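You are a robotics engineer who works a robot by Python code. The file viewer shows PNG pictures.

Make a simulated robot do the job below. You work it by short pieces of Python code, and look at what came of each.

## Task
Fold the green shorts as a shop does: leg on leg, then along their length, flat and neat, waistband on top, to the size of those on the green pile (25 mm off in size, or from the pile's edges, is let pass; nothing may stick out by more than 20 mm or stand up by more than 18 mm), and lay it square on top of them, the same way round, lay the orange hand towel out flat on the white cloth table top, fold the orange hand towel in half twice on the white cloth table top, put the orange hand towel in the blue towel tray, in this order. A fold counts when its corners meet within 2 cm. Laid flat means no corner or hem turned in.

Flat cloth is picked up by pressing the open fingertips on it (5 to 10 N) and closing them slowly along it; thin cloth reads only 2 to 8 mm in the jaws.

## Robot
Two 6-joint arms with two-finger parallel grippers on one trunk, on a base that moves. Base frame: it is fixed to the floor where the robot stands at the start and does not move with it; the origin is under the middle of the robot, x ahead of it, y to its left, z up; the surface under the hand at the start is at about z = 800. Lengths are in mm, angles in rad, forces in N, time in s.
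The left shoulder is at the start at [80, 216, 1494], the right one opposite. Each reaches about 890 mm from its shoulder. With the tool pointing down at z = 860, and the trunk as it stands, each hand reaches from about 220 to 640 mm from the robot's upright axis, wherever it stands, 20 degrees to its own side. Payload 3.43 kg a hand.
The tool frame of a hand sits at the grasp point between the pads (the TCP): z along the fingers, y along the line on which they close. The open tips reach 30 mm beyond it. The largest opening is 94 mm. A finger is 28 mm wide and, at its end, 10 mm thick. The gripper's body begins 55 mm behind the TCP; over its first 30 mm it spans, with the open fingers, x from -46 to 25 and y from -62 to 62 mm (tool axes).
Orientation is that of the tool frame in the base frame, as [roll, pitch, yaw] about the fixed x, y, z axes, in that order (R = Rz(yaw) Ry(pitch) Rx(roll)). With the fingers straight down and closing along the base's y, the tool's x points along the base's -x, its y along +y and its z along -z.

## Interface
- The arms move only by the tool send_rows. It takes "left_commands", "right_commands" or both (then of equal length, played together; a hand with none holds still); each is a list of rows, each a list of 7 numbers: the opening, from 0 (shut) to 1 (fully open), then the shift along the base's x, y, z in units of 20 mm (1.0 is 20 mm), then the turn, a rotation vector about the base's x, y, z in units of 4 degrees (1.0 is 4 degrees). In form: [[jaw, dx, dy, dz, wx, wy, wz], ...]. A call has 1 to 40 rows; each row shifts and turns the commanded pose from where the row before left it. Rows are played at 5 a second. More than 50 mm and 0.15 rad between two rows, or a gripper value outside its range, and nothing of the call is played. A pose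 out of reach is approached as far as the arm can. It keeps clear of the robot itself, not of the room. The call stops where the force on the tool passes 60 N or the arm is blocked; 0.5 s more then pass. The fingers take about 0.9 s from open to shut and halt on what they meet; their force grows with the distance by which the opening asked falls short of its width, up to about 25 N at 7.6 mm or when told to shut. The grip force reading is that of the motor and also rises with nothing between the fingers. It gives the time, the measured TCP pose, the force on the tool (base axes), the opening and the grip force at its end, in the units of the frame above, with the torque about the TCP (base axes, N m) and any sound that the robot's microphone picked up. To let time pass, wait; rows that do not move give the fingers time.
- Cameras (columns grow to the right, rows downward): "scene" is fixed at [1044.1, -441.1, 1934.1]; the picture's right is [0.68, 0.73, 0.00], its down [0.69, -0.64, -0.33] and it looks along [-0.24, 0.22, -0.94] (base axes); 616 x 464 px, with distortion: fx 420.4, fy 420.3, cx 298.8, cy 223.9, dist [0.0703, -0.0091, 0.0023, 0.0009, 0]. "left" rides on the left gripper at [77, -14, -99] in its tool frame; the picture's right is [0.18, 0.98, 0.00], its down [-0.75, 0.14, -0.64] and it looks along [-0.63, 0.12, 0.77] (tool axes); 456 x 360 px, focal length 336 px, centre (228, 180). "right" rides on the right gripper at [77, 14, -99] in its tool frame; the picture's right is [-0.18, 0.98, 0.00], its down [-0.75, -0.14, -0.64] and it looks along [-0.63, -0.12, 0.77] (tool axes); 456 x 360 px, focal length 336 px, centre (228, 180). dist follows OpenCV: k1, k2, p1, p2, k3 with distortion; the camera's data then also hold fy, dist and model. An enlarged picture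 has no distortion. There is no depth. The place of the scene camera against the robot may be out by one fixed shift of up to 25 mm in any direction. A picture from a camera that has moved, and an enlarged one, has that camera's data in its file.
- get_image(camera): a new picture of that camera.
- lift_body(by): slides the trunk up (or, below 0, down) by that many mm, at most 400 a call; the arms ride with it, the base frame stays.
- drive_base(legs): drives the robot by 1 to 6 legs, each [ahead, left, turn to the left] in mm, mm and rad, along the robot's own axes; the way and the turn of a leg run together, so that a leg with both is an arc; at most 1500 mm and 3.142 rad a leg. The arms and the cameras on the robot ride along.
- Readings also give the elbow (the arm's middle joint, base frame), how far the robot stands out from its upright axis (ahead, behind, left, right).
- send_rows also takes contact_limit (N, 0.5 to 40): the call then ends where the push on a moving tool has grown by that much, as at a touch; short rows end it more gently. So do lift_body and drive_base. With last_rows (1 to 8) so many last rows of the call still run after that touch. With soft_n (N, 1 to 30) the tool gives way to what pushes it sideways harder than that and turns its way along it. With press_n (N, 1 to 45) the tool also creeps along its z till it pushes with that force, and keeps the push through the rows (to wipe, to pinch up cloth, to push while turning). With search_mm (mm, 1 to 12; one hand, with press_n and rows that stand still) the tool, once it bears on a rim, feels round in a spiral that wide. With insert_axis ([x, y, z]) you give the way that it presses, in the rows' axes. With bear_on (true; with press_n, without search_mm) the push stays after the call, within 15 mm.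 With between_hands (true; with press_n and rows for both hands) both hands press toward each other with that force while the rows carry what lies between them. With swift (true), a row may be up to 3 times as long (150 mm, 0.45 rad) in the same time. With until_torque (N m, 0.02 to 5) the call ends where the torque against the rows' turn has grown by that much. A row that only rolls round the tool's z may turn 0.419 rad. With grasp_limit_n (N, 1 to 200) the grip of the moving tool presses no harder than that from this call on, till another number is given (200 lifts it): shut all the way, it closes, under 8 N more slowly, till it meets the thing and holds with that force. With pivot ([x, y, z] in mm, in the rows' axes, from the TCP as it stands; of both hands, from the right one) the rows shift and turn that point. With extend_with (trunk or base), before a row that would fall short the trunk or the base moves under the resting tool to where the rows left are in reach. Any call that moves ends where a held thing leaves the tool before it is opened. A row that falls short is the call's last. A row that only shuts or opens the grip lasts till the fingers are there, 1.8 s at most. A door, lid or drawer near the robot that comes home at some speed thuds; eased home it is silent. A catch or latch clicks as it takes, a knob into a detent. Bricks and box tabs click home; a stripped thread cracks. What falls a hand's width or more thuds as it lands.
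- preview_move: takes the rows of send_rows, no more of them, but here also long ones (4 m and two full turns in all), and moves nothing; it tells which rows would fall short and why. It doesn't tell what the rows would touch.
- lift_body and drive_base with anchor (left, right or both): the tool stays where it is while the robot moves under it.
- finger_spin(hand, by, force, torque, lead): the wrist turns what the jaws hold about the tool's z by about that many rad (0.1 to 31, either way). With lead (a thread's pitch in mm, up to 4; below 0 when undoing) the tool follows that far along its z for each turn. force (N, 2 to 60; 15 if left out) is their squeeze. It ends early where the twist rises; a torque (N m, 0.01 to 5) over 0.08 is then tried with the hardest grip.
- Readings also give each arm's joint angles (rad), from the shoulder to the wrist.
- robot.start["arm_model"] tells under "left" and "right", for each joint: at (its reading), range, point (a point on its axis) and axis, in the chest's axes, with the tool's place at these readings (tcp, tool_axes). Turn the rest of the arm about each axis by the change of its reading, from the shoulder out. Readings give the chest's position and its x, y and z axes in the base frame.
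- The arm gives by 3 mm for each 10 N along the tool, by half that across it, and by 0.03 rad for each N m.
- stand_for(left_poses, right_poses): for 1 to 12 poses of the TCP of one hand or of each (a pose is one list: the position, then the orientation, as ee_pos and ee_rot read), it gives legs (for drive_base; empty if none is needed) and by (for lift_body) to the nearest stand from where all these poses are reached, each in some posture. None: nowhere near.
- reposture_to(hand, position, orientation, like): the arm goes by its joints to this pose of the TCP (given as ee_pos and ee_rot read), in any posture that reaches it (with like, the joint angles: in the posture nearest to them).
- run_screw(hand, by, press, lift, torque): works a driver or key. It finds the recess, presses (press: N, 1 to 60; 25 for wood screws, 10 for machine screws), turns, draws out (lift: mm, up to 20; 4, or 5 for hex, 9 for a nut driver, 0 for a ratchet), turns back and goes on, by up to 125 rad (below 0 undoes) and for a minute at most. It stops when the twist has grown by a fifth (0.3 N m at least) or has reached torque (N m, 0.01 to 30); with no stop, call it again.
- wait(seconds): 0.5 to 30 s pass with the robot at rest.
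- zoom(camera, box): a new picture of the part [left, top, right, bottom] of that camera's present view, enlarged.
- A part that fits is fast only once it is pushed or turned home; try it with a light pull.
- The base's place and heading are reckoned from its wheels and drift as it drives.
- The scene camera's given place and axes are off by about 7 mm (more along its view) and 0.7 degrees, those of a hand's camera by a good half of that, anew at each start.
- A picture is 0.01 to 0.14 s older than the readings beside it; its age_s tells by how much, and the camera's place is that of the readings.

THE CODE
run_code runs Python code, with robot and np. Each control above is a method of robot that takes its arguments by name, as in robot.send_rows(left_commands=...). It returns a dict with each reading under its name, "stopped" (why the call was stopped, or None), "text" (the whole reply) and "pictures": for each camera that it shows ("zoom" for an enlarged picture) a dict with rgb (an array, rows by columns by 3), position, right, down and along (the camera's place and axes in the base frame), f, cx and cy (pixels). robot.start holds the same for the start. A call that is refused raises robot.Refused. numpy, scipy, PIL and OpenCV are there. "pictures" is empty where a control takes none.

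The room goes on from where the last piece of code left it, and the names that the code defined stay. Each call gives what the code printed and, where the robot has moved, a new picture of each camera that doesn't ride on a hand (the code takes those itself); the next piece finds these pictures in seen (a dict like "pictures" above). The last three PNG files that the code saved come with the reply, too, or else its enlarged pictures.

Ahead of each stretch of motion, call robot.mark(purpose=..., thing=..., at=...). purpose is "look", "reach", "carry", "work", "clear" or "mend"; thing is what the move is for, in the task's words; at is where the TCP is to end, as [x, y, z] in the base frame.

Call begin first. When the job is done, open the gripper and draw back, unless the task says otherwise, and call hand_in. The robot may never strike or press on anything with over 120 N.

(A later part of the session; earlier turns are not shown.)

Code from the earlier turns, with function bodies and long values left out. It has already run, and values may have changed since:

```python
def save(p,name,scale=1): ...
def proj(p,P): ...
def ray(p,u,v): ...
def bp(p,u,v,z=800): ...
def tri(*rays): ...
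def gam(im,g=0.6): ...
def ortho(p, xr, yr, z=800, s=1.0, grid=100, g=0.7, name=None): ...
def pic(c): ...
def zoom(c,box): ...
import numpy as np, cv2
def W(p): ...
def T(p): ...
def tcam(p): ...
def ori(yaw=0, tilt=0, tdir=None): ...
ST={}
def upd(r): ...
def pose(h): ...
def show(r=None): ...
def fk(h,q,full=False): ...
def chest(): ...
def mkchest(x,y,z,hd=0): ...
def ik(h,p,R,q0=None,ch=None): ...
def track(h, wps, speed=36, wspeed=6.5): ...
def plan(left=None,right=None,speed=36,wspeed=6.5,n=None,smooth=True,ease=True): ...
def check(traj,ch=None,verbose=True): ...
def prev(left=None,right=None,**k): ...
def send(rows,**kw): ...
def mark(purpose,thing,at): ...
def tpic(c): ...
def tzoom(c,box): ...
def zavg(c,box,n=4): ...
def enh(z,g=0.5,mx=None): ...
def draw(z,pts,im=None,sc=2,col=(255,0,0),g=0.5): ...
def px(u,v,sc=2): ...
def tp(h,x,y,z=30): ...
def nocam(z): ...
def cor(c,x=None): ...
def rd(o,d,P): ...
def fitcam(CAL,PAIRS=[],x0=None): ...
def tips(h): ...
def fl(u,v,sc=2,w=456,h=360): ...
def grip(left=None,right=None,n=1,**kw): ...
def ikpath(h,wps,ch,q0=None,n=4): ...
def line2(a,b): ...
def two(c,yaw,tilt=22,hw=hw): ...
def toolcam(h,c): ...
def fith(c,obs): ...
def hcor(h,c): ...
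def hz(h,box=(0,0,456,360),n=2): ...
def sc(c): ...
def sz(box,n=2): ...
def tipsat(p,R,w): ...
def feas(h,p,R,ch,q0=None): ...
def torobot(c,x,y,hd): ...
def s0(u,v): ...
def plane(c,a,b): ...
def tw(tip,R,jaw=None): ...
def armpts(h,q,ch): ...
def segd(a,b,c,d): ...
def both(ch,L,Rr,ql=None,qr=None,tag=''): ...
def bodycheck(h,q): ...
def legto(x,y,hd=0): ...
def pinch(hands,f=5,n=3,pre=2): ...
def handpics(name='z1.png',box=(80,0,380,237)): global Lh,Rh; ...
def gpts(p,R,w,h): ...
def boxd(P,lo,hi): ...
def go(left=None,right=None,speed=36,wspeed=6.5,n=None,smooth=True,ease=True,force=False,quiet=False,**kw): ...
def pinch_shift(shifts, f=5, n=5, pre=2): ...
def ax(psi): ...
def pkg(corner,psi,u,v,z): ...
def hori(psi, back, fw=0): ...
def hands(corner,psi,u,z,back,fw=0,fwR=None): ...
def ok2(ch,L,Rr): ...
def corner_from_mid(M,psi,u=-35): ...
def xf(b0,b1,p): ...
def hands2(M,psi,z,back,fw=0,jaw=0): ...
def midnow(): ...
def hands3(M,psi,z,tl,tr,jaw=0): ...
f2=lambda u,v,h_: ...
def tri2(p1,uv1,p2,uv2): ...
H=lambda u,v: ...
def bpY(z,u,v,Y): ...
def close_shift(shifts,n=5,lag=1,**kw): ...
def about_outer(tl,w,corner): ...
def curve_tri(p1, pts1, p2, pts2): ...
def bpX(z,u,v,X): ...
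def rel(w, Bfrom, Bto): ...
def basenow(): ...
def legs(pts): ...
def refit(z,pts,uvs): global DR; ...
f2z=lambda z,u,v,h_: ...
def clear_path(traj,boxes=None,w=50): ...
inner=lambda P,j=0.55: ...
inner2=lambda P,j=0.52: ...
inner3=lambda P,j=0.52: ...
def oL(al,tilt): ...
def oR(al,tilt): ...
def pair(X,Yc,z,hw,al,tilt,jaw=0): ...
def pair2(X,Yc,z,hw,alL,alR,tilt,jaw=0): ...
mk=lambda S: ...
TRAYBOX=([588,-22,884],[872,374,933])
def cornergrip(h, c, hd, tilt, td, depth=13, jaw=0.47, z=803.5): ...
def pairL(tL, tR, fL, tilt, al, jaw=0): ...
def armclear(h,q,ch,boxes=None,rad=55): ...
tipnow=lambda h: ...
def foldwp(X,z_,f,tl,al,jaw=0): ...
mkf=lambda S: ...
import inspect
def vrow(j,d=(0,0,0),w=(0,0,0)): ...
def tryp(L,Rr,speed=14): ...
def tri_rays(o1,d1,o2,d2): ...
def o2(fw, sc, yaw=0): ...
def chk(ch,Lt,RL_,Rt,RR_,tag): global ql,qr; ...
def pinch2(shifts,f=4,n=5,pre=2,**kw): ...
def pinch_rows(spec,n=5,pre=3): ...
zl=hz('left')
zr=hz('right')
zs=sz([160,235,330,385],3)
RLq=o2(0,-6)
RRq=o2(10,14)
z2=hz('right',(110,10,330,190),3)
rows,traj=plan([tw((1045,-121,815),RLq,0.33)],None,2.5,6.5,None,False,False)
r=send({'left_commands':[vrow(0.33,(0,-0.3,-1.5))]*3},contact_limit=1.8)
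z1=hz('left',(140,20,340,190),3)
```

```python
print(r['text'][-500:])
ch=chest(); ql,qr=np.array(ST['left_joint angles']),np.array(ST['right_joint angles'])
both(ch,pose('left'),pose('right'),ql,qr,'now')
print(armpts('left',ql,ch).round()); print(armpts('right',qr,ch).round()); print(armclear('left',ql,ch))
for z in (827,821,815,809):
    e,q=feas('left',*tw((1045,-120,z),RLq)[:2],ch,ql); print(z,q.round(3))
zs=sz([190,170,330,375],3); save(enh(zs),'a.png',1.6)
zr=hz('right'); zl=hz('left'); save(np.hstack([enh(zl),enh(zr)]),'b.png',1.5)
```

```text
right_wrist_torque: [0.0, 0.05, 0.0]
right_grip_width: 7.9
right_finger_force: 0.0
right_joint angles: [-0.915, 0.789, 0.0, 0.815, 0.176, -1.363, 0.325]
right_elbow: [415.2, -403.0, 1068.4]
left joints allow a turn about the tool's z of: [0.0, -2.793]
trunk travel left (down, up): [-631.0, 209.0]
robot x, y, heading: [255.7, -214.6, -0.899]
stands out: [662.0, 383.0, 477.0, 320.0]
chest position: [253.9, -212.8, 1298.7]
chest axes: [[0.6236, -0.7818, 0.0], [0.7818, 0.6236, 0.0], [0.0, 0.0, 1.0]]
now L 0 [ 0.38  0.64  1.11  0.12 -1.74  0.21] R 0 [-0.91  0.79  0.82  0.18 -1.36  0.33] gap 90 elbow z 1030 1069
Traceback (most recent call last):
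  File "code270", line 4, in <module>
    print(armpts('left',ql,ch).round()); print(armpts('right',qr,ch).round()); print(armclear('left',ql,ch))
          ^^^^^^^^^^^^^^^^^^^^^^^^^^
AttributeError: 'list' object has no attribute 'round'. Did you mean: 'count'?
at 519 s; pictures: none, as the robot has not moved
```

```python
RRq2=o2(12,19); RLq2=o2(0,-8)
pr=tipnow('right'); pl=tipnow('left')
chk(chest(),(1045,-121,816),RLq2,pr+[0,0,0.9],RRq2,'new')
rows,_=plan([tw(pl+[0,-1.0,8.0],RLq2,0.33)],[tw(pr+[0,0,0.9],RRq2,0.10)],10,2.0,4,False,False)
print(robot.preview_move(**rows)['text'][:200])
r=send(rows); show(r); print(tipnow('left'),tipnow('right')); print([l for l in r['text'].split('\n') if 'allow' in l or 'short' in l])
```

```text
new L 0 [ 0.38  0.63  1.12  0.14 -1.72  0.21] R 0 [-0.89  0.72  0.92  0.25 -1.34  0.3 ] gap 108 elbow z 1028 1052
     clear 40 119 hands 109 32 camL in R [-128.    8.  -75.]
every row is in reach
left [1045.8 -116.   856.7] z [-0.   -0.13 -0.99] yaw -0.2 w 30.7 gf 0.0 F [ 0.2 -0.2  0.3] q [0.38, 0.637, 0.0, 1.145, 0.133, -1.756, 0.215]
right [859.1 -95.1 847.2] z [ 0.21  0.32 -0.92] yaw 2.1 w 7.9 gf 0.1 F [-0.2  0.3  3.5] q [-0.89, 0.721, 0.0, 0.918, 0.253, -1.333, 0.295]
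base [ 311. -122.] -32.9 chest z 1298.5 t 519.9
[1045.75088556 -119.89377108  826.95938965] [865.37513065 -85.32050142 819.52496053]
["left joints allow a turn about the tool's z of: [3.142, -2.793]", "right joints allow a turn about the tool's z of: [0.698, -3.316]"]
at 520 s; pictures: scene
```

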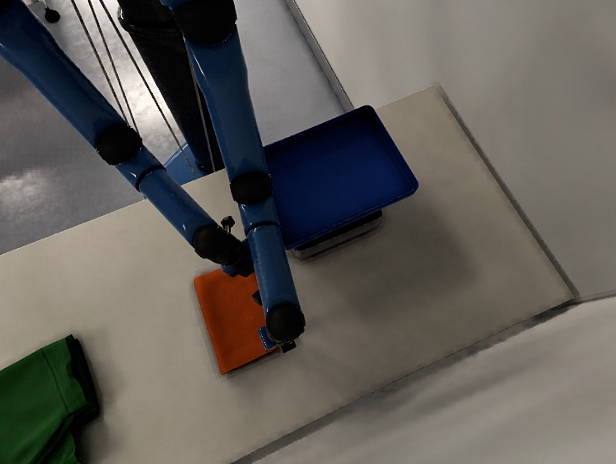

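```python
RLq2=o2(0,-7)
r=go(left=[tw((1045,-121,814.5),RLq2,0.33)],speed=3,smooth=False,ease=False,contact_limit=1.5); print(tipnow('left'))
z1=hz('left',(140,20,340,190),3); save(enh(z1),'a.png',2)
```

```text
STOPPED: stopped in row 5 (left hand): the force on the tool changed by as much as was asked; the commanded pose now lies on the row's line, as far along as the tool got
left [1043.4 -119.3  845.1] z [ 0.01 -0.13 -0.99] yaw 0.2 w 30.6 gf 0.0 F [1.3 0.9 1.5] q [0.374, 0.628, 0.0, 1.126, 0.122, -1.724, 0.225]
right [859.3 -95.1 847.5] z [ 0.21  0.32 -0.92] yaw 2.1 w 7.9 gf 0.1 F [0.3 0.1 2.5] q [-0.888, 0.721, 0.0, 0.922, 0.255, -1.337, 0.295]
base [ 311. -122.] -32.9 chest z 1298.4 t 521.7
[1043.66053249 -123.04383841  815.33702109]
at 522 s; pictures: scene, a.png
```

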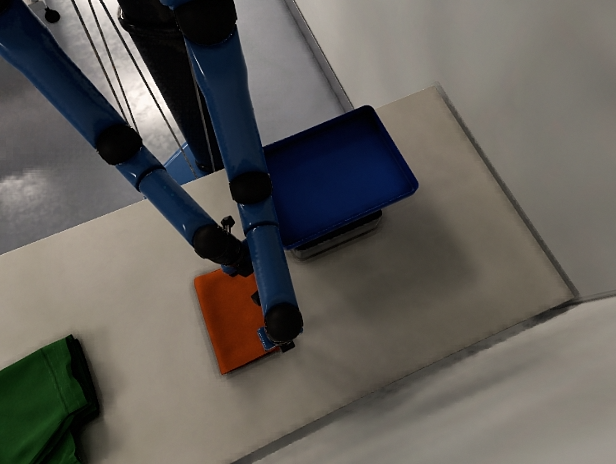

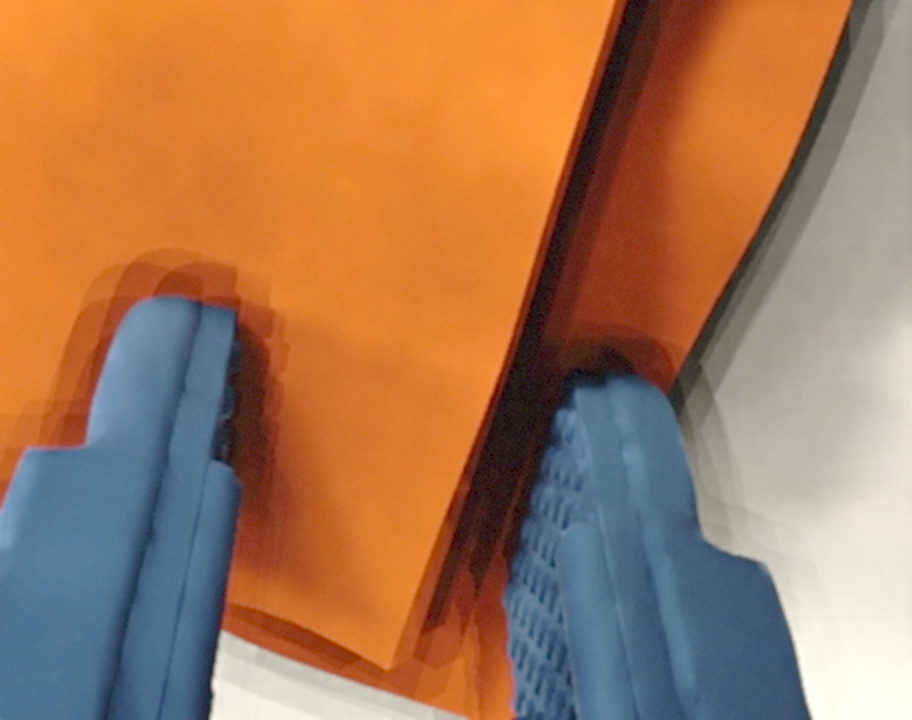

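```python
mark('mend','orange hand towel: pinch the outermost corner',(1044,-133,848))
n=5; rows=[vrow(0.33,(0,-1.3,2.0),(2.5,0,0))]
js=[0.33*(1-(i+1)/n) for i in range(n)]+[0.0]
ds=[(0,0,0)]+[(0,-11.5/n,0.15)]*n
rows+=[vrow(j,d) for j,d in zip(js,ds)]
t=robot.preview_move(left_commands=rows)['text']; print(t[:150])
if 'every row is in reach' in t:
    r=send({'left_commands':rows},grasp_limit_n=8); show(r); print(tipnow('left'))
    z1=hz('left',(140,20,360,210),3); save(enh(z1),'a.png',2)
```

```text
every row is in reach
left [1045.8 -130.9  849.4] z [ 0.01 -0.08 -1.  ] yaw 0.3 w 3.0 gf 20.5 F [0.7 0.5 1.8] q [0.337, 0.649, 0.0, 1.101, 0.079, -1.726, 0.251]
right [859.4 -95.2 847.5] z [ 0.21  0.33 -0.92] yaw 2.2 w 7.9 gf 0.0 F [-1.  -0.   2.3] q [-0.888, 0.721, 0.0, 0.922, 0.255, -1.337, 0.295]
base [ 311. -122.] -32.9 chest z 1298.4 t 524.0
[1045.92137835 -133.23644253  819.49534852]
at 524 s; pictures: scene, a.png
```

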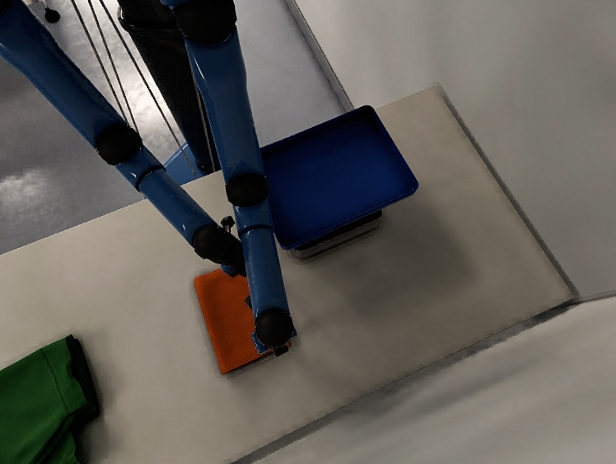

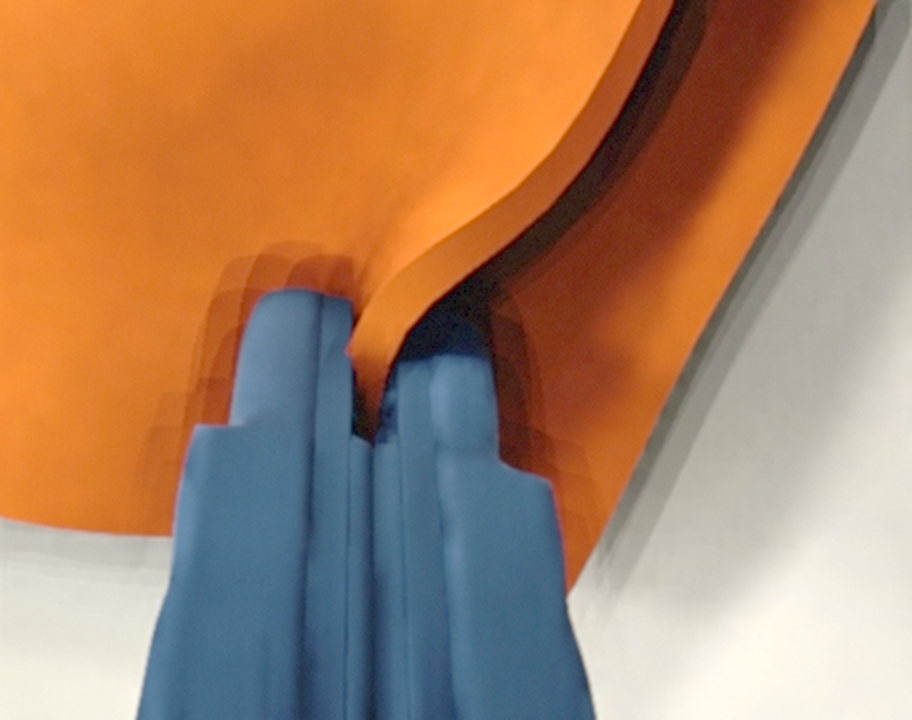

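```python
mark('mend','orange hand towel: draw the outermost corner out',(1056,-113,850))
r=go(left=[tw((1048,-133,831),o2(0,-16),0),tw((1055,-132,833),o2(0,-30),0),tw((1056,-131,827),o2(0,-36),0)],speed=6,wspeed=5)
print(tipnow('left'))
z1=hz('left',(140,20,380,220),3); save(enh(z1),'a.png',2)
z2=hz('right',(110,10,330,190),3); save(enh(z2),'b.png',2)
z6=sz([250,318,310,363],4); save(enh(z6),'c.png',1.5)
```

```text
left [1055.2 -113.3  849.9] z [ 0.   -0.59 -0.81] yaw 0.2 w 3.4 gf 8.4 F [ 0.  -0.4  1.2] q [0.553, 0.628, 0.0, 1.025, 0.628, -1.625, 0.065]
right [859.4 -95.2 847.5] z [ 0.21  0.33 -0.92] yaw 2.2 w 7.8 gf 0.2 F [0.1 0.1 3.2] q [-0.888, 0.721, 0.0, 0.922, 0.255, -1.337, 0.295]
base [ 311. -122.] -32.9 chest z 1298.4 t 526.2
[1055.2512702  -130.86471732  825.58152565]
at 526 s; pictures: scene, a.png, b.png, c.png
```

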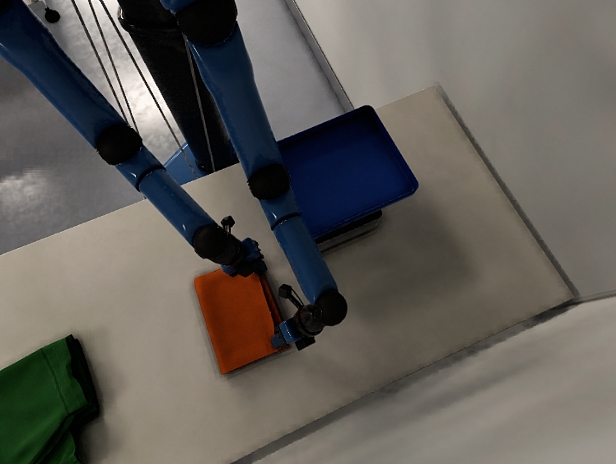

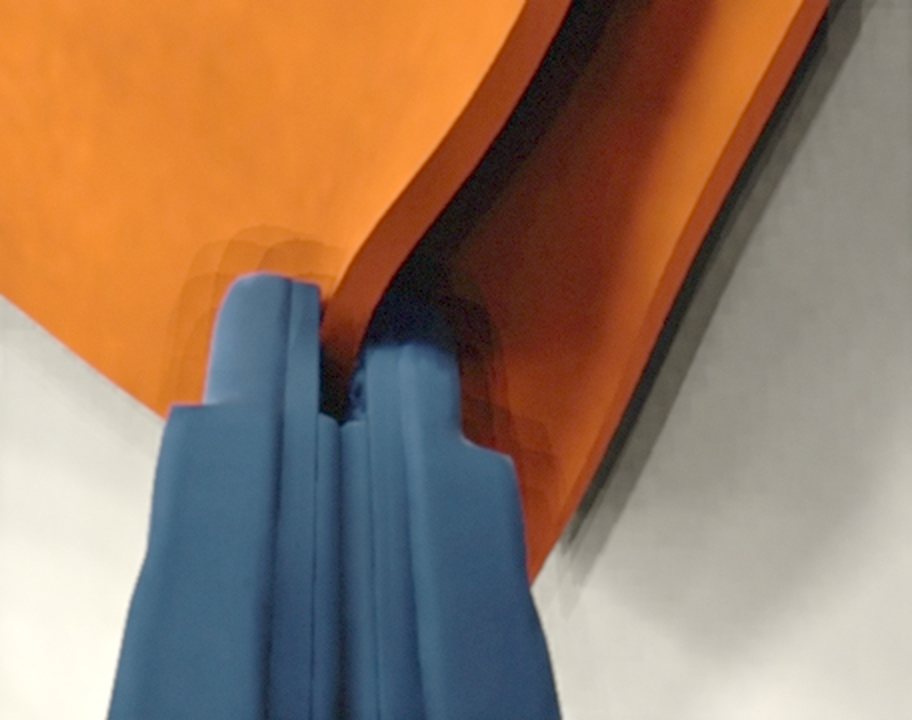

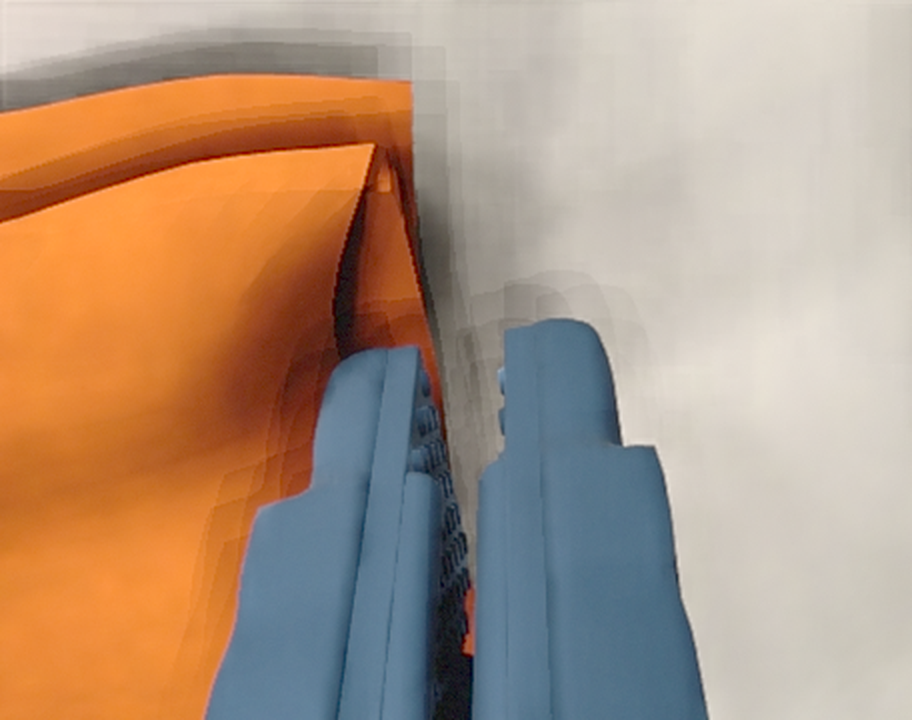

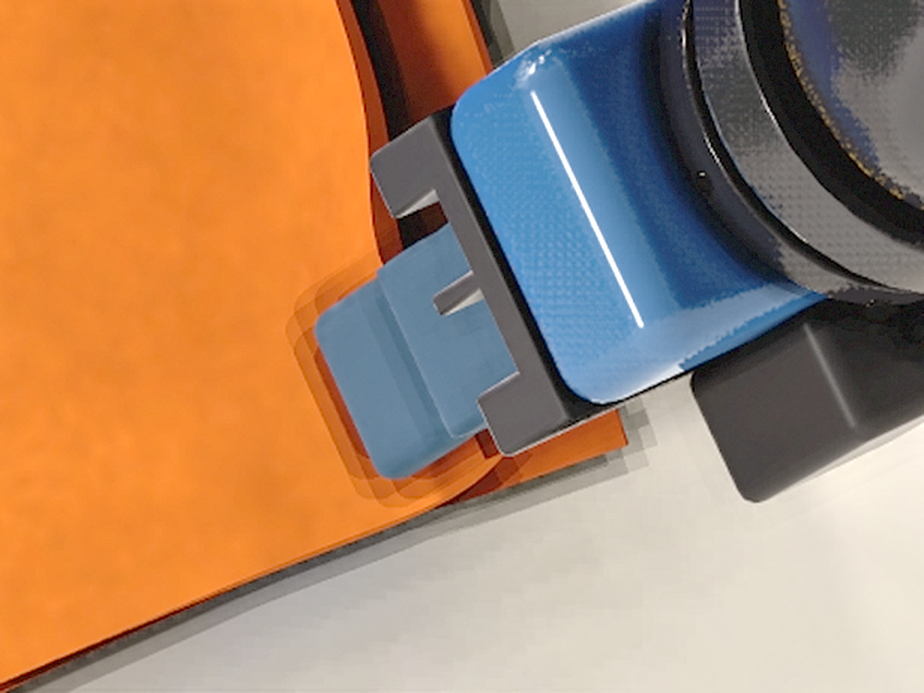

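```python
mark('work','orange hand towel: let go and pat the corner flat',(1055,-103,847))
r=go(left=[tw((1055,-134,828),o2(0,-36),0.12),tw((1055,-137,831),o2(0,-34),0.24),tw((1055,-122,831),o2(0,-22),0.34),tw((1055,-108,828),o2(0,-8),0.36),tw((1055,-106,821),o2(0,-6),0.36)],speed=9,wspeed=5,grasp_limit_n=200,quiet=True)
r=go(left=[tw((1055,-106,813),o2(0,-6),0.36)],speed=3,smooth=False,ease=False,contact_limit=4); print(tipnow('left'))
z1=hz('left',(140,20,340,190),3); save(enh(z1),'a.png',2)
```

```text
left [1054.1 -102.7  844.2] z [ 0.   -0.11 -0.99] yaw 0.0 w 33.2 gf 0.0 F [-0.1 -0.1  1.4] q [0.398, 0.66, 0.0, 1.065, 0.106, -1.703, 0.19]
right [859.2 -95.2 847.7] z [ 0.21  0.33 -0.92] yaw 2.2 w 8.0 gf 0.0 F [ 0.6 -0.5  2.3] q [-0.888, 0.721, 0.0, 0.922, 0.255, -1.335, 0.295]
base [ 311. -122.] -32.9 chest z 1298.5 t 529.3
[1054.2176747  -105.86975401  814.36733045]
at 529 s; pictures: scene, a.png
```

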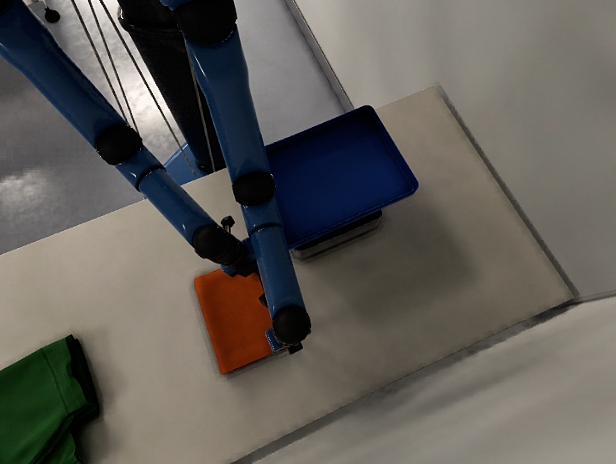

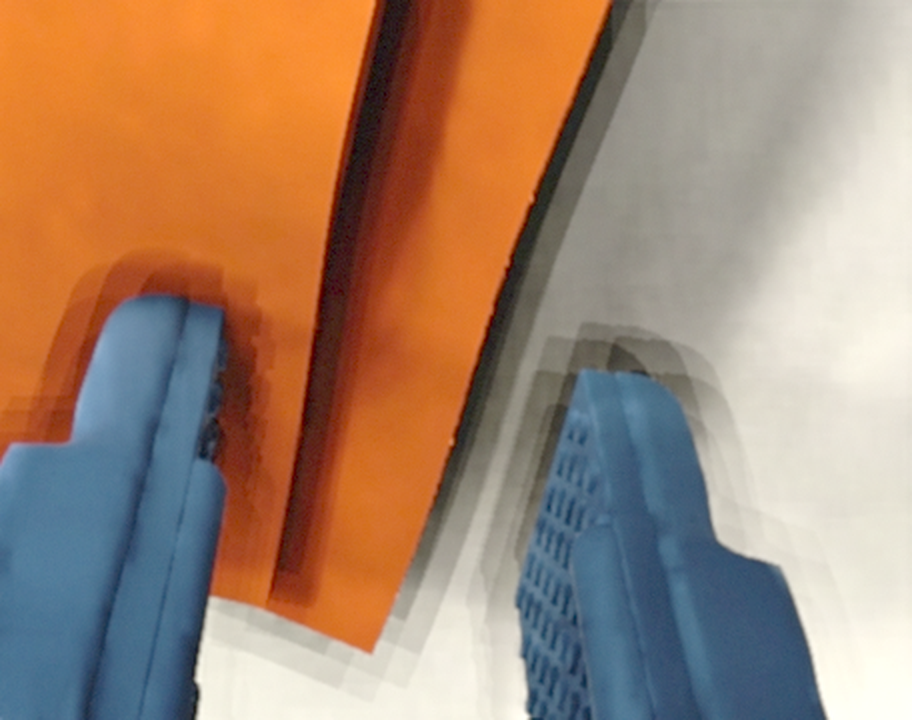

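```python
mark('clear','orange hand towel',(1050,-80,880))
r=go(left=[tw((1054,-104,830),o2(0,-10),0.36),tw((1054,-92,856),o2(0,-30),0.45)],right=[tw((863,-87,834),o2(12,19),0.15),tw((850,-112,868),o2(14,16),0.4)],speed=16)
upd(robot.wait(seconds=1.0))
z1=hz('left',(100,0,340,190),3); save(enh(z1),'a.png',2)
z6=sz([250,318,310,363],4); save(enh(z6),'c.png',1.5)
zs=sz([160,235,330,385],3)
ortho(dict(zs,rgb=enh(zs)),(780,1120),(-350,-0),815,2.2,grid=50,g=1,name='b.png')
```

```text
left [1056.5  -77.3  881. ] z [ 0.   -0.5  -0.86] yaw -0.1 w 42.0 gf 0.0 F [-0.3  0.1 -0.1] q [0.586, 0.634, 0.0, 1.148, 0.538, -1.758, 0.094]
right [ 841.7 -118.9  895. ] z [ 0.23  0.27 -0.93] yaw 2.2 w 37.4 gf 0.1 F [-0.1 -0.1  0.2] q [-0.88, 0.642, 0.0, 1.218, 0.188, -1.543, 0.33]
base [ 311. -122.] -32.9 chest z 1298.4 t 531.6
at 533 s; pictures: scene, a.png, c.png, b.png
```

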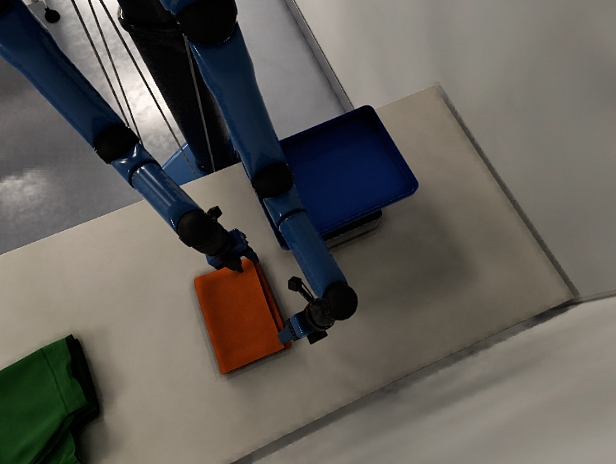

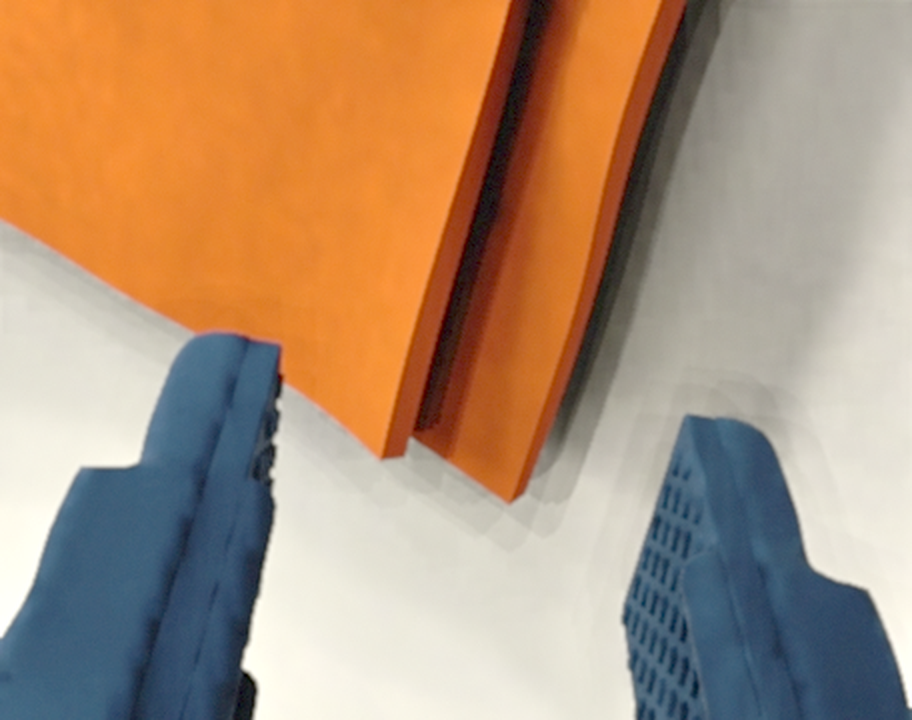

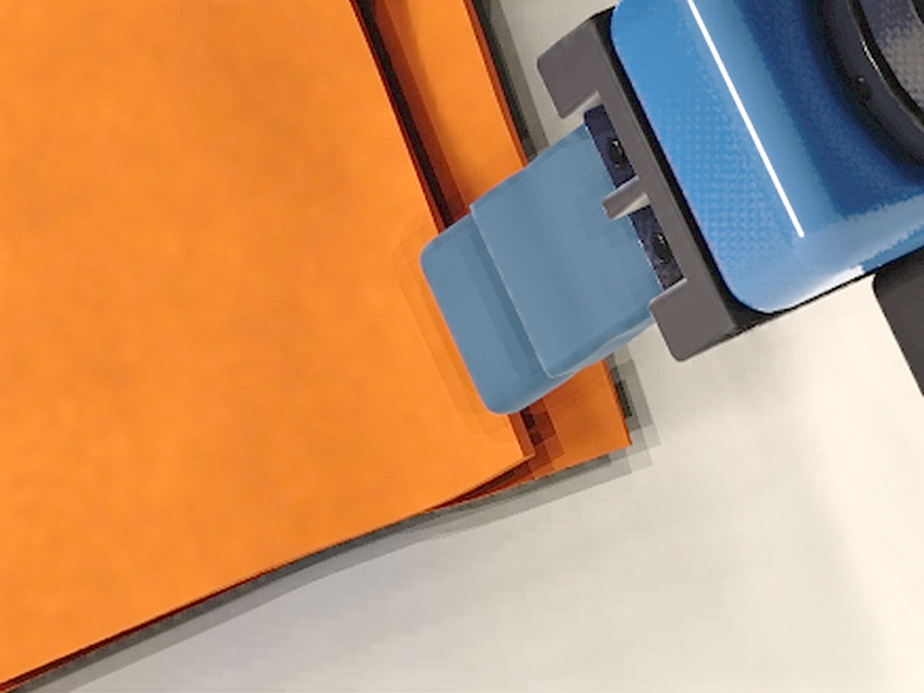

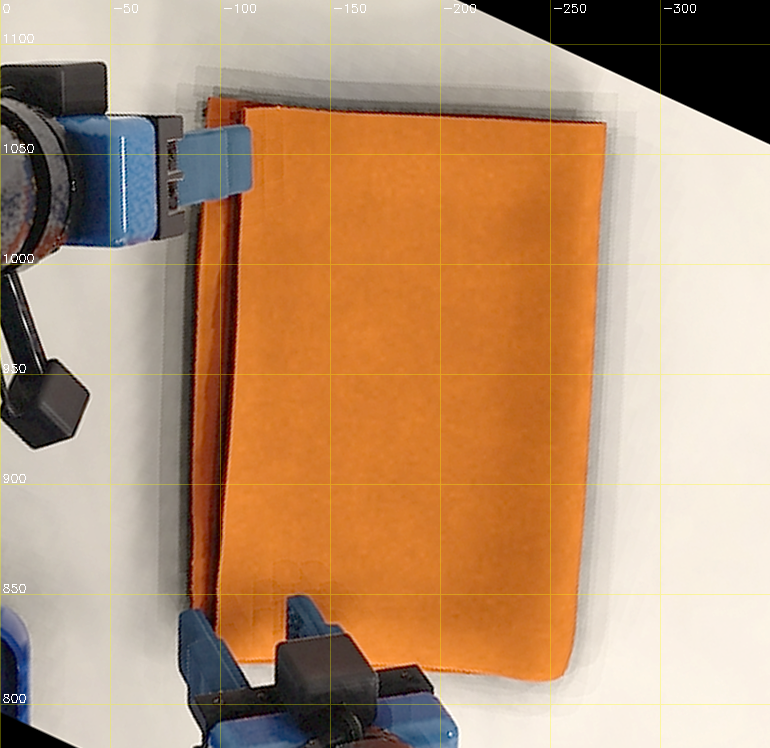

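```python
print(z1['position'])
for h in (816,820,824,828,832):
    print(h,'BRtop hand',bp(z1,382/2,459/2,h).round(1),'scene',bp(z6,523/1.5,459/1.5,h).round(1),'| TRtop hand',bp(z1,511/2,503/2,h).round(1),'scene',bp(z6,627/1.5,445/1.5,h).round(1))
z7=sz([275,333,300,352],6); save(enh(z7),'a.png',1.5)
z8=sz([205,355,245,385],6); save(enh(z8),'b.png',1.5)
```

```text
[981.90847133 -39.91960954 962.71171285]
816 BRtop hand [1080.9 -122.4  816. ] scene [1071.4 -111.4  816. ] | TRtop hand [1078.1 -100.3  816. ] scene [1076.5  -95.2  816. ]
820 BRtop hand [1078.2 -120.1  820. ] scene [1071.6 -111.4  820. ] | TRtop hand [1075.5  -98.7  820. ] scene [1076.7  -95.2  820. ]
824 BRtop hand [1075.5 -117.9  824. ] scene [1071.8 -111.3  824. ] | TRtop hand [1072.9  -97.   824. ] scene [1076.9  -95.2  824. ]
828 BRtop hand [1072.8 -115.6  828. ] scene [1072.1 -111.2  828. ] | TRtop hand [1070.2  -95.4  828. ] scene [1077.1  -95.2  828. ]
832 BRtop hand [1070.1 -113.4  832. ] scene [1072.3 -111.2  832. ] | TRtop hand [1067.6  -93.7  832. ] scene [1077.3  -95.2  832. ]
at 533 s; pictures: a.png, b.png
```

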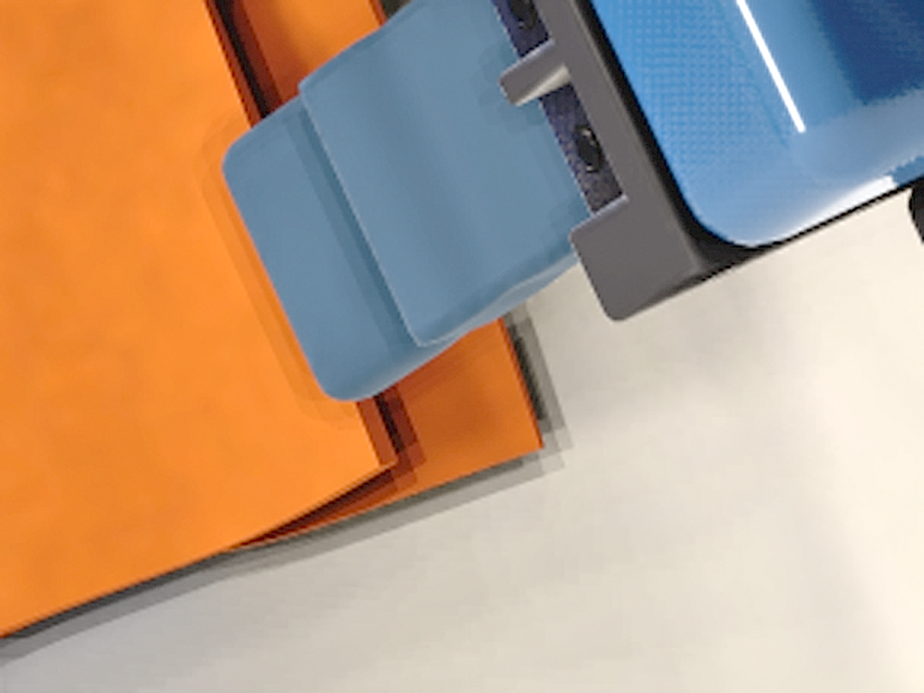

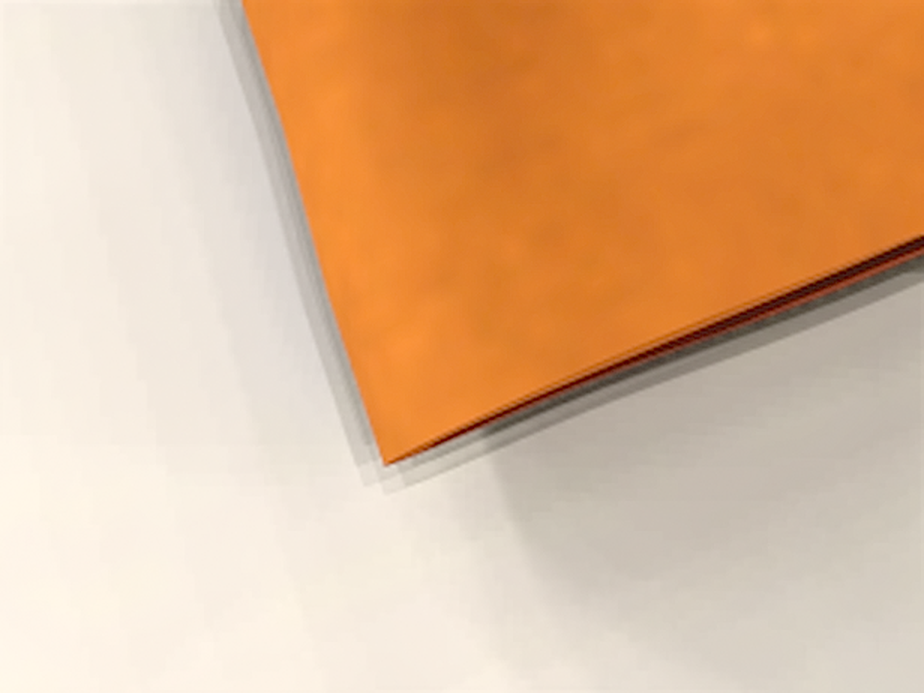

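```python
mark('work','orange hand towel: press the corners flat',(1061,-123,846))
ql,qr=np.array(ST['left_joint angles']),np.array(ST['right_joint angles'])
both(chest(),tw((1061,-123,816),o2(0,-1))[:2],pose('right'),ql,qr)
r=go(left=[tw((1058,-118,852),o2(0,-12),0.12),tw((1060,-127,836),o2(0,-2),0.03),tw((1061,-124,822),o2(0,-1),0.03)],speed=12,quiet=True)
r=send({'left_commands':[vrow(0.03)]*8},press_n=10,bear_on=True); show(r); print(tipnow('left'))
r=robot.wait(seconds=15); upd(r); show(r)
z1=hz('left',(140,20,340,190),3); save(enh(z1),'a.png',2)
```

```text
L 0 [ 0.34  0.72  0.97  0.02 -1.69  0.24] R 0 [-0.88  0.64  1.22  0.19 -1.54  0.33] gap 99 elbow z 1050 1031
left n 8 maxerr 0.0 at 5 qend [ 0.33  0.72  0.    0.99  0.02 -1.7   0.24] maxdq 0.1
Traceback (most recent call last):
  File "code278", line 4, in <module>
    r=go(left=[tw((1058,-118,852),o2(0,-12),0.12),tw((1060,-127,836),o2(0,-2),0.03),tw((1061,-124,822),o2(0,-1),0.03)],speed=12,quiet=True)
  File "code73", line 7, in go
    check(traj); raise RuntimeError('nothing moved: '+t[:700])
                 ^^^^^^^^^^^^^^^^^^^^^^^^^^^^^^^^^^^^^^^^^^^^^
RuntimeError: nothing moved: left hand would fall short: row 6, 7, 8 (row 6: the arm would meet the other arm; short by 4.0 mm and 0.035 rad; the last pose is in reach with the trunk moved by -50.0 mm; with extend_with the robot looks for a place from which the rows are in reach)
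at 533 s; pictures: scene
```

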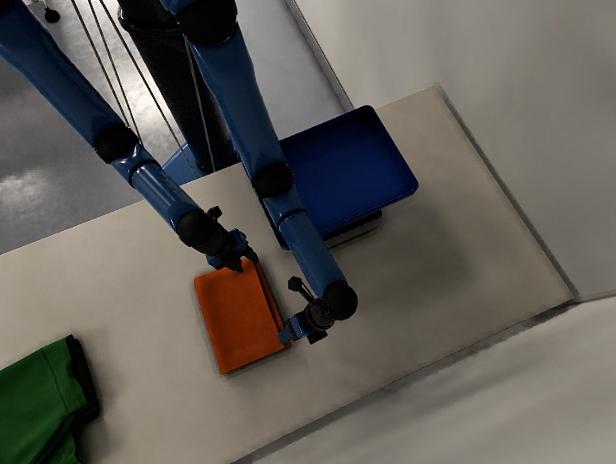

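```python
r=go(left=[tw((1058,-118,852),o2(0,-12),0.12),tw((1060,-127,836),o2(0,-2),0.03),tw((1061,-124,822),o2(0,-1),0.03)],
     right=[tw((842,-150,874),o2(17,12,-8),0.5),tw((836,-180,880),o2(20,7,-16),0.6),tw((834,-190,882),o2(22,4,-20),0.65)],speed=14,quiet=True)
r=send({'left_commands':[vrow(0.03)]*8},press_n=10,bear_on=True); show(r); print(tipnow('left'))
r=robot.wait(seconds=15); upd(r); show(r)
z1=hz('left',(140,20,340,190),3); save(enh(z1),'a.png',2)
```

```text
left [1059.4 -121.7  842.3] z [-0.   -0.01 -1.  ] yaw 0.2 w 2.4 gf 0.0 F [-1.2  0.1  8.6] q [0.335, 0.716, 0.0, 0.962, 0.014, -1.676, 0.241]
right [ 821.1 -192.3  910.8] z [ 0.38  0.07 -0.92] yaw -18.3 w 60.7 gf 0.0 F [-0.   0.1  0.4] q [-0.848, 0.487, 0.0, 1.525, -0.038, -1.62, 0.621]
base [ 311. -122.] -32.9 chest z 1298.3 t 537.2
[1059.38886684 -122.071244    812.30243859]
left [1059.2 -121.6  842.3] z [ 0.   -0.02 -1.  ] yaw 0.2 w 2.4 gf 0.1 F [-0.3 -0.7  9. ] q [0.335, 0.712, 0.0, 0.967, 0.016, -1.676, 0.241]
right [ 821.2 -192.4  911. ] z [ 0.38  0.07 -0.92] yaw -18.3 w 60.7 gf 0.0 F [ 0.3 -0.1 -0.3] q [-0.848, 0.487, 0.0, 1.525, -0.038, -1.62, 0.621]
base [ 311. -122.] -32.9 chest z 1298.3 t 552.2
at 552 s; pictures: scene, a.png
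```

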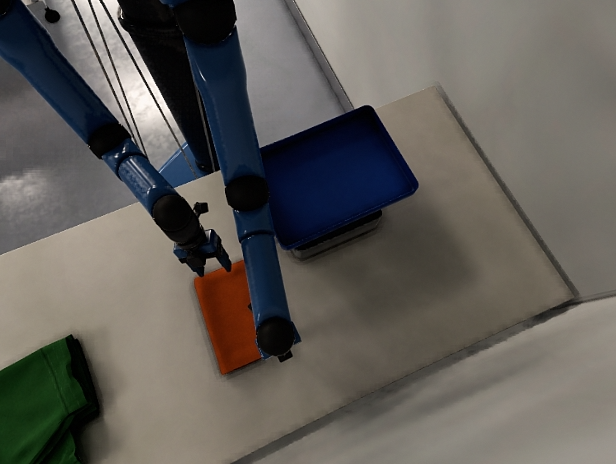

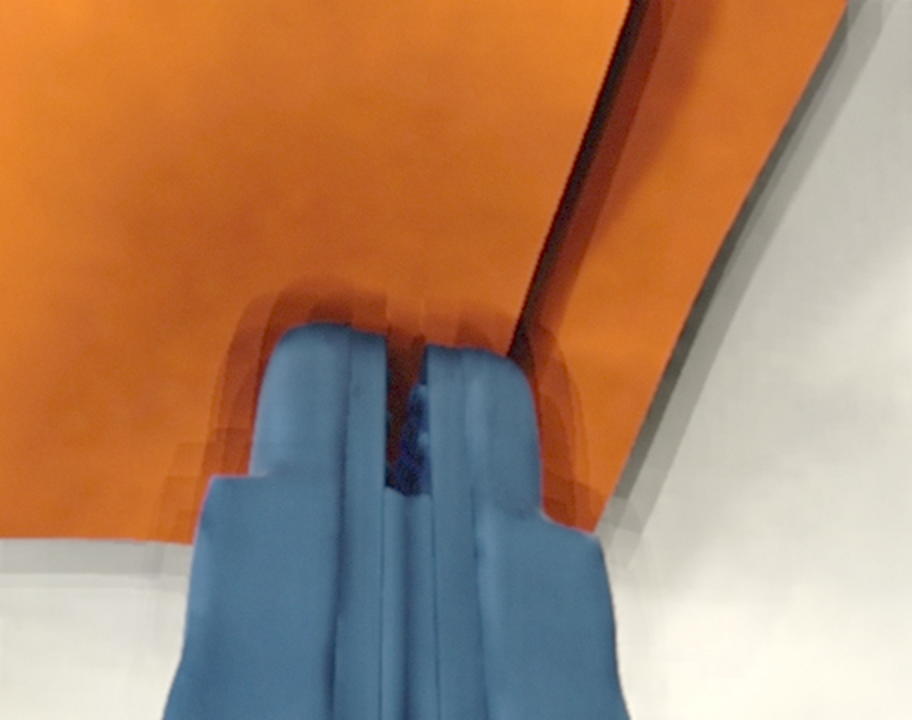

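```python
mark('clear','orange hand towel',(1050,-60,890))
r=go(left=[tw((1059,-122,830),o2(0,-3),0.05),tw((1055,-98,850),o2(0,-18),0.3),tw((1050,-76,862),o2(0,-32),0.45)],speed=16)
upd(robot.wait(seconds=1.5))
z1=hz('left',(70,0,310,190),3); save(enh(z1),'a.png',2)
z6=sz([260,325,300,355],4); save(enh(z6),'c.png',1.5)
```

```text
left [1051.3  -61.5  881.3] z [-0.01 -0.53 -0.85] yaw -0.2 w 44.9 gf 0.0 F [-0.8  0.7  0. ] q [0.625, 0.627, 0.0, 1.15, 0.571, -1.777, 0.063]
right [ 823.  -192.4  909.5] z [ 0.38  0.07 -0.92] yaw -18.3 w 60.7 gf 0.1 F [-1.   0.3 -0.5] q [-0.848, 0.487, 0.0, 1.525, -0.038, -1.62, 0.621]
base [ 311. -122.] -32.9 chest z 1299.6 t 554.7
at 556 s; pictures: scene, a.png, c.png
```

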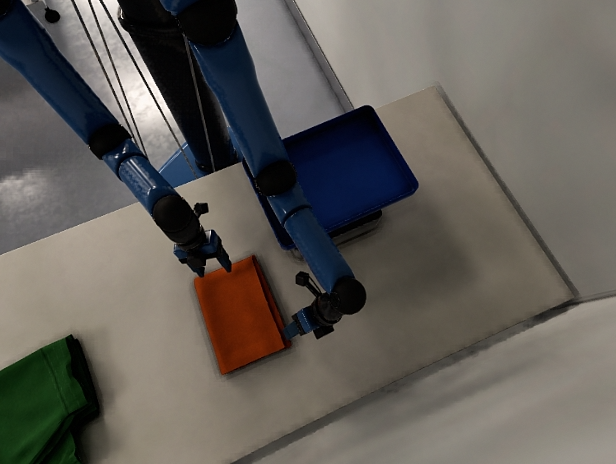

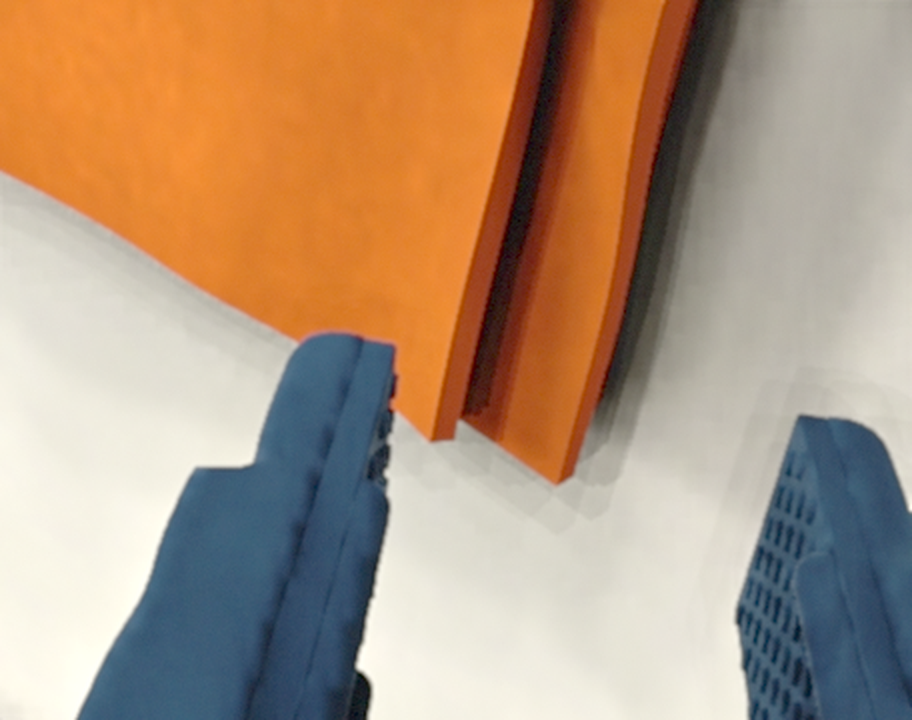

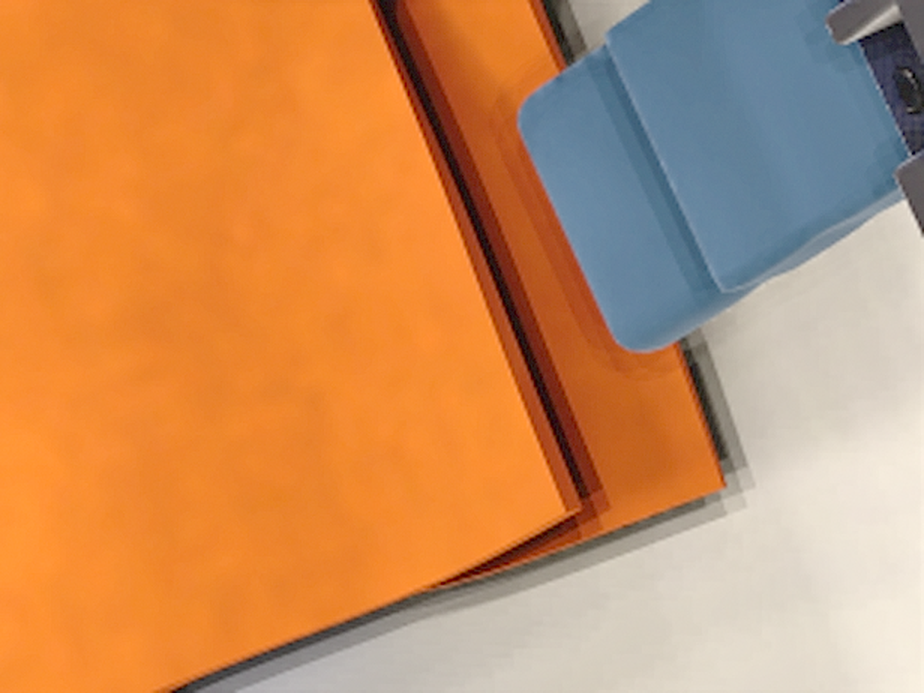

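```python
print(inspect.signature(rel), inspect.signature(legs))
BT=(220,176,0)
def ole(yaw,lean,hd): return ori(yaw,lean,hd)
qr=np.array(ST['right_joint angles']); ql=np.array(ST['left_joint angles'])
for cz in (1480,):
    c1=mkchest(220,176,cz,0)
    Lp=tw((700,526,1010),ori(0,22,0))
    q=qr.copy()
    for tag,tip,R in [('hover',(834,-190,882),o2(22,4,-20)),('pre',(842,-190,850),ori(-90,14,0)),('pinch',(842,-190,809),ori(-90,14,0)),('shut',(862,-190,810),ori(-90,28,0)),
                      ('lift1',(900,-190,950),ori(-90,25,0)),('lift2',(930,-190,1050),ori(-90,20,0)),('high',(880,-150,1160),ori(-75,20,10)),('mid',(780,50,1160),ori(-40,18,35)),('over',(730,320,1150),ori(0,15,60)),('touch',(730,315,1095),ori(0,15,80)),('drape',(730,210,985),ori(0,25,90)),('lay',(730,100,900),ori(0,28,90))]:
        w=tw(tip,R)
        ql,q=both(c1,Lp[:2],w[:2],ql,q,tag)
        print('      clear',armclear('right',q,c1),'hand',round(boxd(gpts(w[0],w[1],40,'right'),*TRAYBOX)))
```

```text
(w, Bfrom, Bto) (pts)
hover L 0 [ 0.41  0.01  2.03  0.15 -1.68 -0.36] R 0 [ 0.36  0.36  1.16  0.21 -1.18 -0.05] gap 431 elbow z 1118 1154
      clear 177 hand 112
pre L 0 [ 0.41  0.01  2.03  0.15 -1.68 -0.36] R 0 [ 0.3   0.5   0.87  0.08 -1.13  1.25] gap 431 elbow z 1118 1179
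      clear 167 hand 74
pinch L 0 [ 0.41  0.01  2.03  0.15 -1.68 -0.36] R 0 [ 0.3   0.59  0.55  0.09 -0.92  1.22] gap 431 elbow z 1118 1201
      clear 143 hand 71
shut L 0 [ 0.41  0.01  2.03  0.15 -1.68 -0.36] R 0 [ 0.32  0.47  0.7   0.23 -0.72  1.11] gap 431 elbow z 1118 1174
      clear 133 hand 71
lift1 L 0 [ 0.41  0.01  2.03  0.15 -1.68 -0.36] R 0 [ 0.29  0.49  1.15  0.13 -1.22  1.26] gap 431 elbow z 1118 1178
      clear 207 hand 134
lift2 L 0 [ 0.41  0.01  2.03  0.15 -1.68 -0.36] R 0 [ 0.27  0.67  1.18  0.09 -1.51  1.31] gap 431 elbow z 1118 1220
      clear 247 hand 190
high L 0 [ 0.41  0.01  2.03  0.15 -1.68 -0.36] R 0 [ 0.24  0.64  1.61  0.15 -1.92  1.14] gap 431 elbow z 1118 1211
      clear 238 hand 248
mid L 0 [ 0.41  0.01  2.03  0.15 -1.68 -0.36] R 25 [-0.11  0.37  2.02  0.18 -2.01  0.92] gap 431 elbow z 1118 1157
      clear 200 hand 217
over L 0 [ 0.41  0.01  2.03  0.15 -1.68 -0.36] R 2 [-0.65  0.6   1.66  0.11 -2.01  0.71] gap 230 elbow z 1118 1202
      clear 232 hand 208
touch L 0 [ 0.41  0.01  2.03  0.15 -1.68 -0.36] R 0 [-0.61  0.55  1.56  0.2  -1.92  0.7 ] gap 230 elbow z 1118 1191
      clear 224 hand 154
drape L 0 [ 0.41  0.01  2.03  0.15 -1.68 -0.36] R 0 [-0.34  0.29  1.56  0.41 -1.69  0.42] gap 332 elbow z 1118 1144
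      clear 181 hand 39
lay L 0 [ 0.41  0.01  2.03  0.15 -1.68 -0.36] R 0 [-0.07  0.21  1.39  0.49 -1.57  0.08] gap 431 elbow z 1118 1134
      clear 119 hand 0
at 556 s; pictures: none, as the robot has not moved
```

```python
mark('reach','orange hand towel: near edge, to carry it to the blue towel tray',(823,-192,910))
r=robot.lift_body(by=200,anchor='right'); upd(r); show(r)
B1=(195,176,0); B0=basenow()
wl=rel(tw((690,520,1040),ori(0,22,0),0.42),B1,B0); print(wl[0].round())
ql,qr=np.array(ST['left_joint angles']),np.array(ST['right_joint angles'])
both(chest(),wl[:2],pose('right'),ql,qr,'left in')
for f in (0.25,0.5,0.75,1):
    Bm=tuple(np.array(B0)*(1-f)+np.array(B1)*f); wm=rel(wl,B0,Bm)
    ql,qr=both(mkchest(Bm[0],Bm[1],1500,Bm[2]),wm[:2],pose('right'),ql,qr,f'f{f}')
```

```text
left [1049.7  -61.9 1081.7] z [-0.01 -0.53 -0.85] yaw -0.2 w 41.9 gf 0.1 F [ 0.9 -1.   0.2] q [0.623, 0.625, 0.0, 1.154, 0.571, -1.778, 0.065]
right [ 823.3 -192.8  907.9] z [ 0.38  0.07 -0.92] yaw -18.3 w 60.7 gf 0.1 F [-0.7 -0.   0.3] q [-0.848, 0.478, 0.0, 0.904, -0.045, -0.99, 0.648]
base [ 311. -122.] -32.9 chest z 1498.8 t 559.9
[ 904.  -95. 1068.]
left in L 0 [ 0.37  0.06  2.01  0.14 -1.71 -0.33] R 0 [-0.85  0.48  0.89 -0.05 -0.98  0.65] gap 172 elbow z 1139 1195
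f0.25 L 0 [ 0.37  0.05  2.02  0.14 -1.7  -0.33] R 0 [-0.57  0.41  1.01  0.01 -1.02  0.49] gap 283 elbow z 1140 1182
f0.5 L 0 [ 0.37  0.05  2.02  0.14 -1.7  -0.33] R 0 [-0.28  0.38  1.06  0.08 -1.05  0.32] gap 419 elbow z 1140 1177
f0.75 L 0 [ 0.37  0.05  2.02  0.14 -1.7  -0.33] R 0 [ 0.03  0.39  1.04  0.15 -1.06  0.13] gap 431 elbow z 1140 1179
f1 L 0 [ 0.37  0.05  2.02  0.14 -1.7  -0.33] R 0 [ 0.34  0.46  0.92  0.22 -1.05 -0.07] gap 431 elbow z 1140 1192
at 560 s; pictures: scene
```

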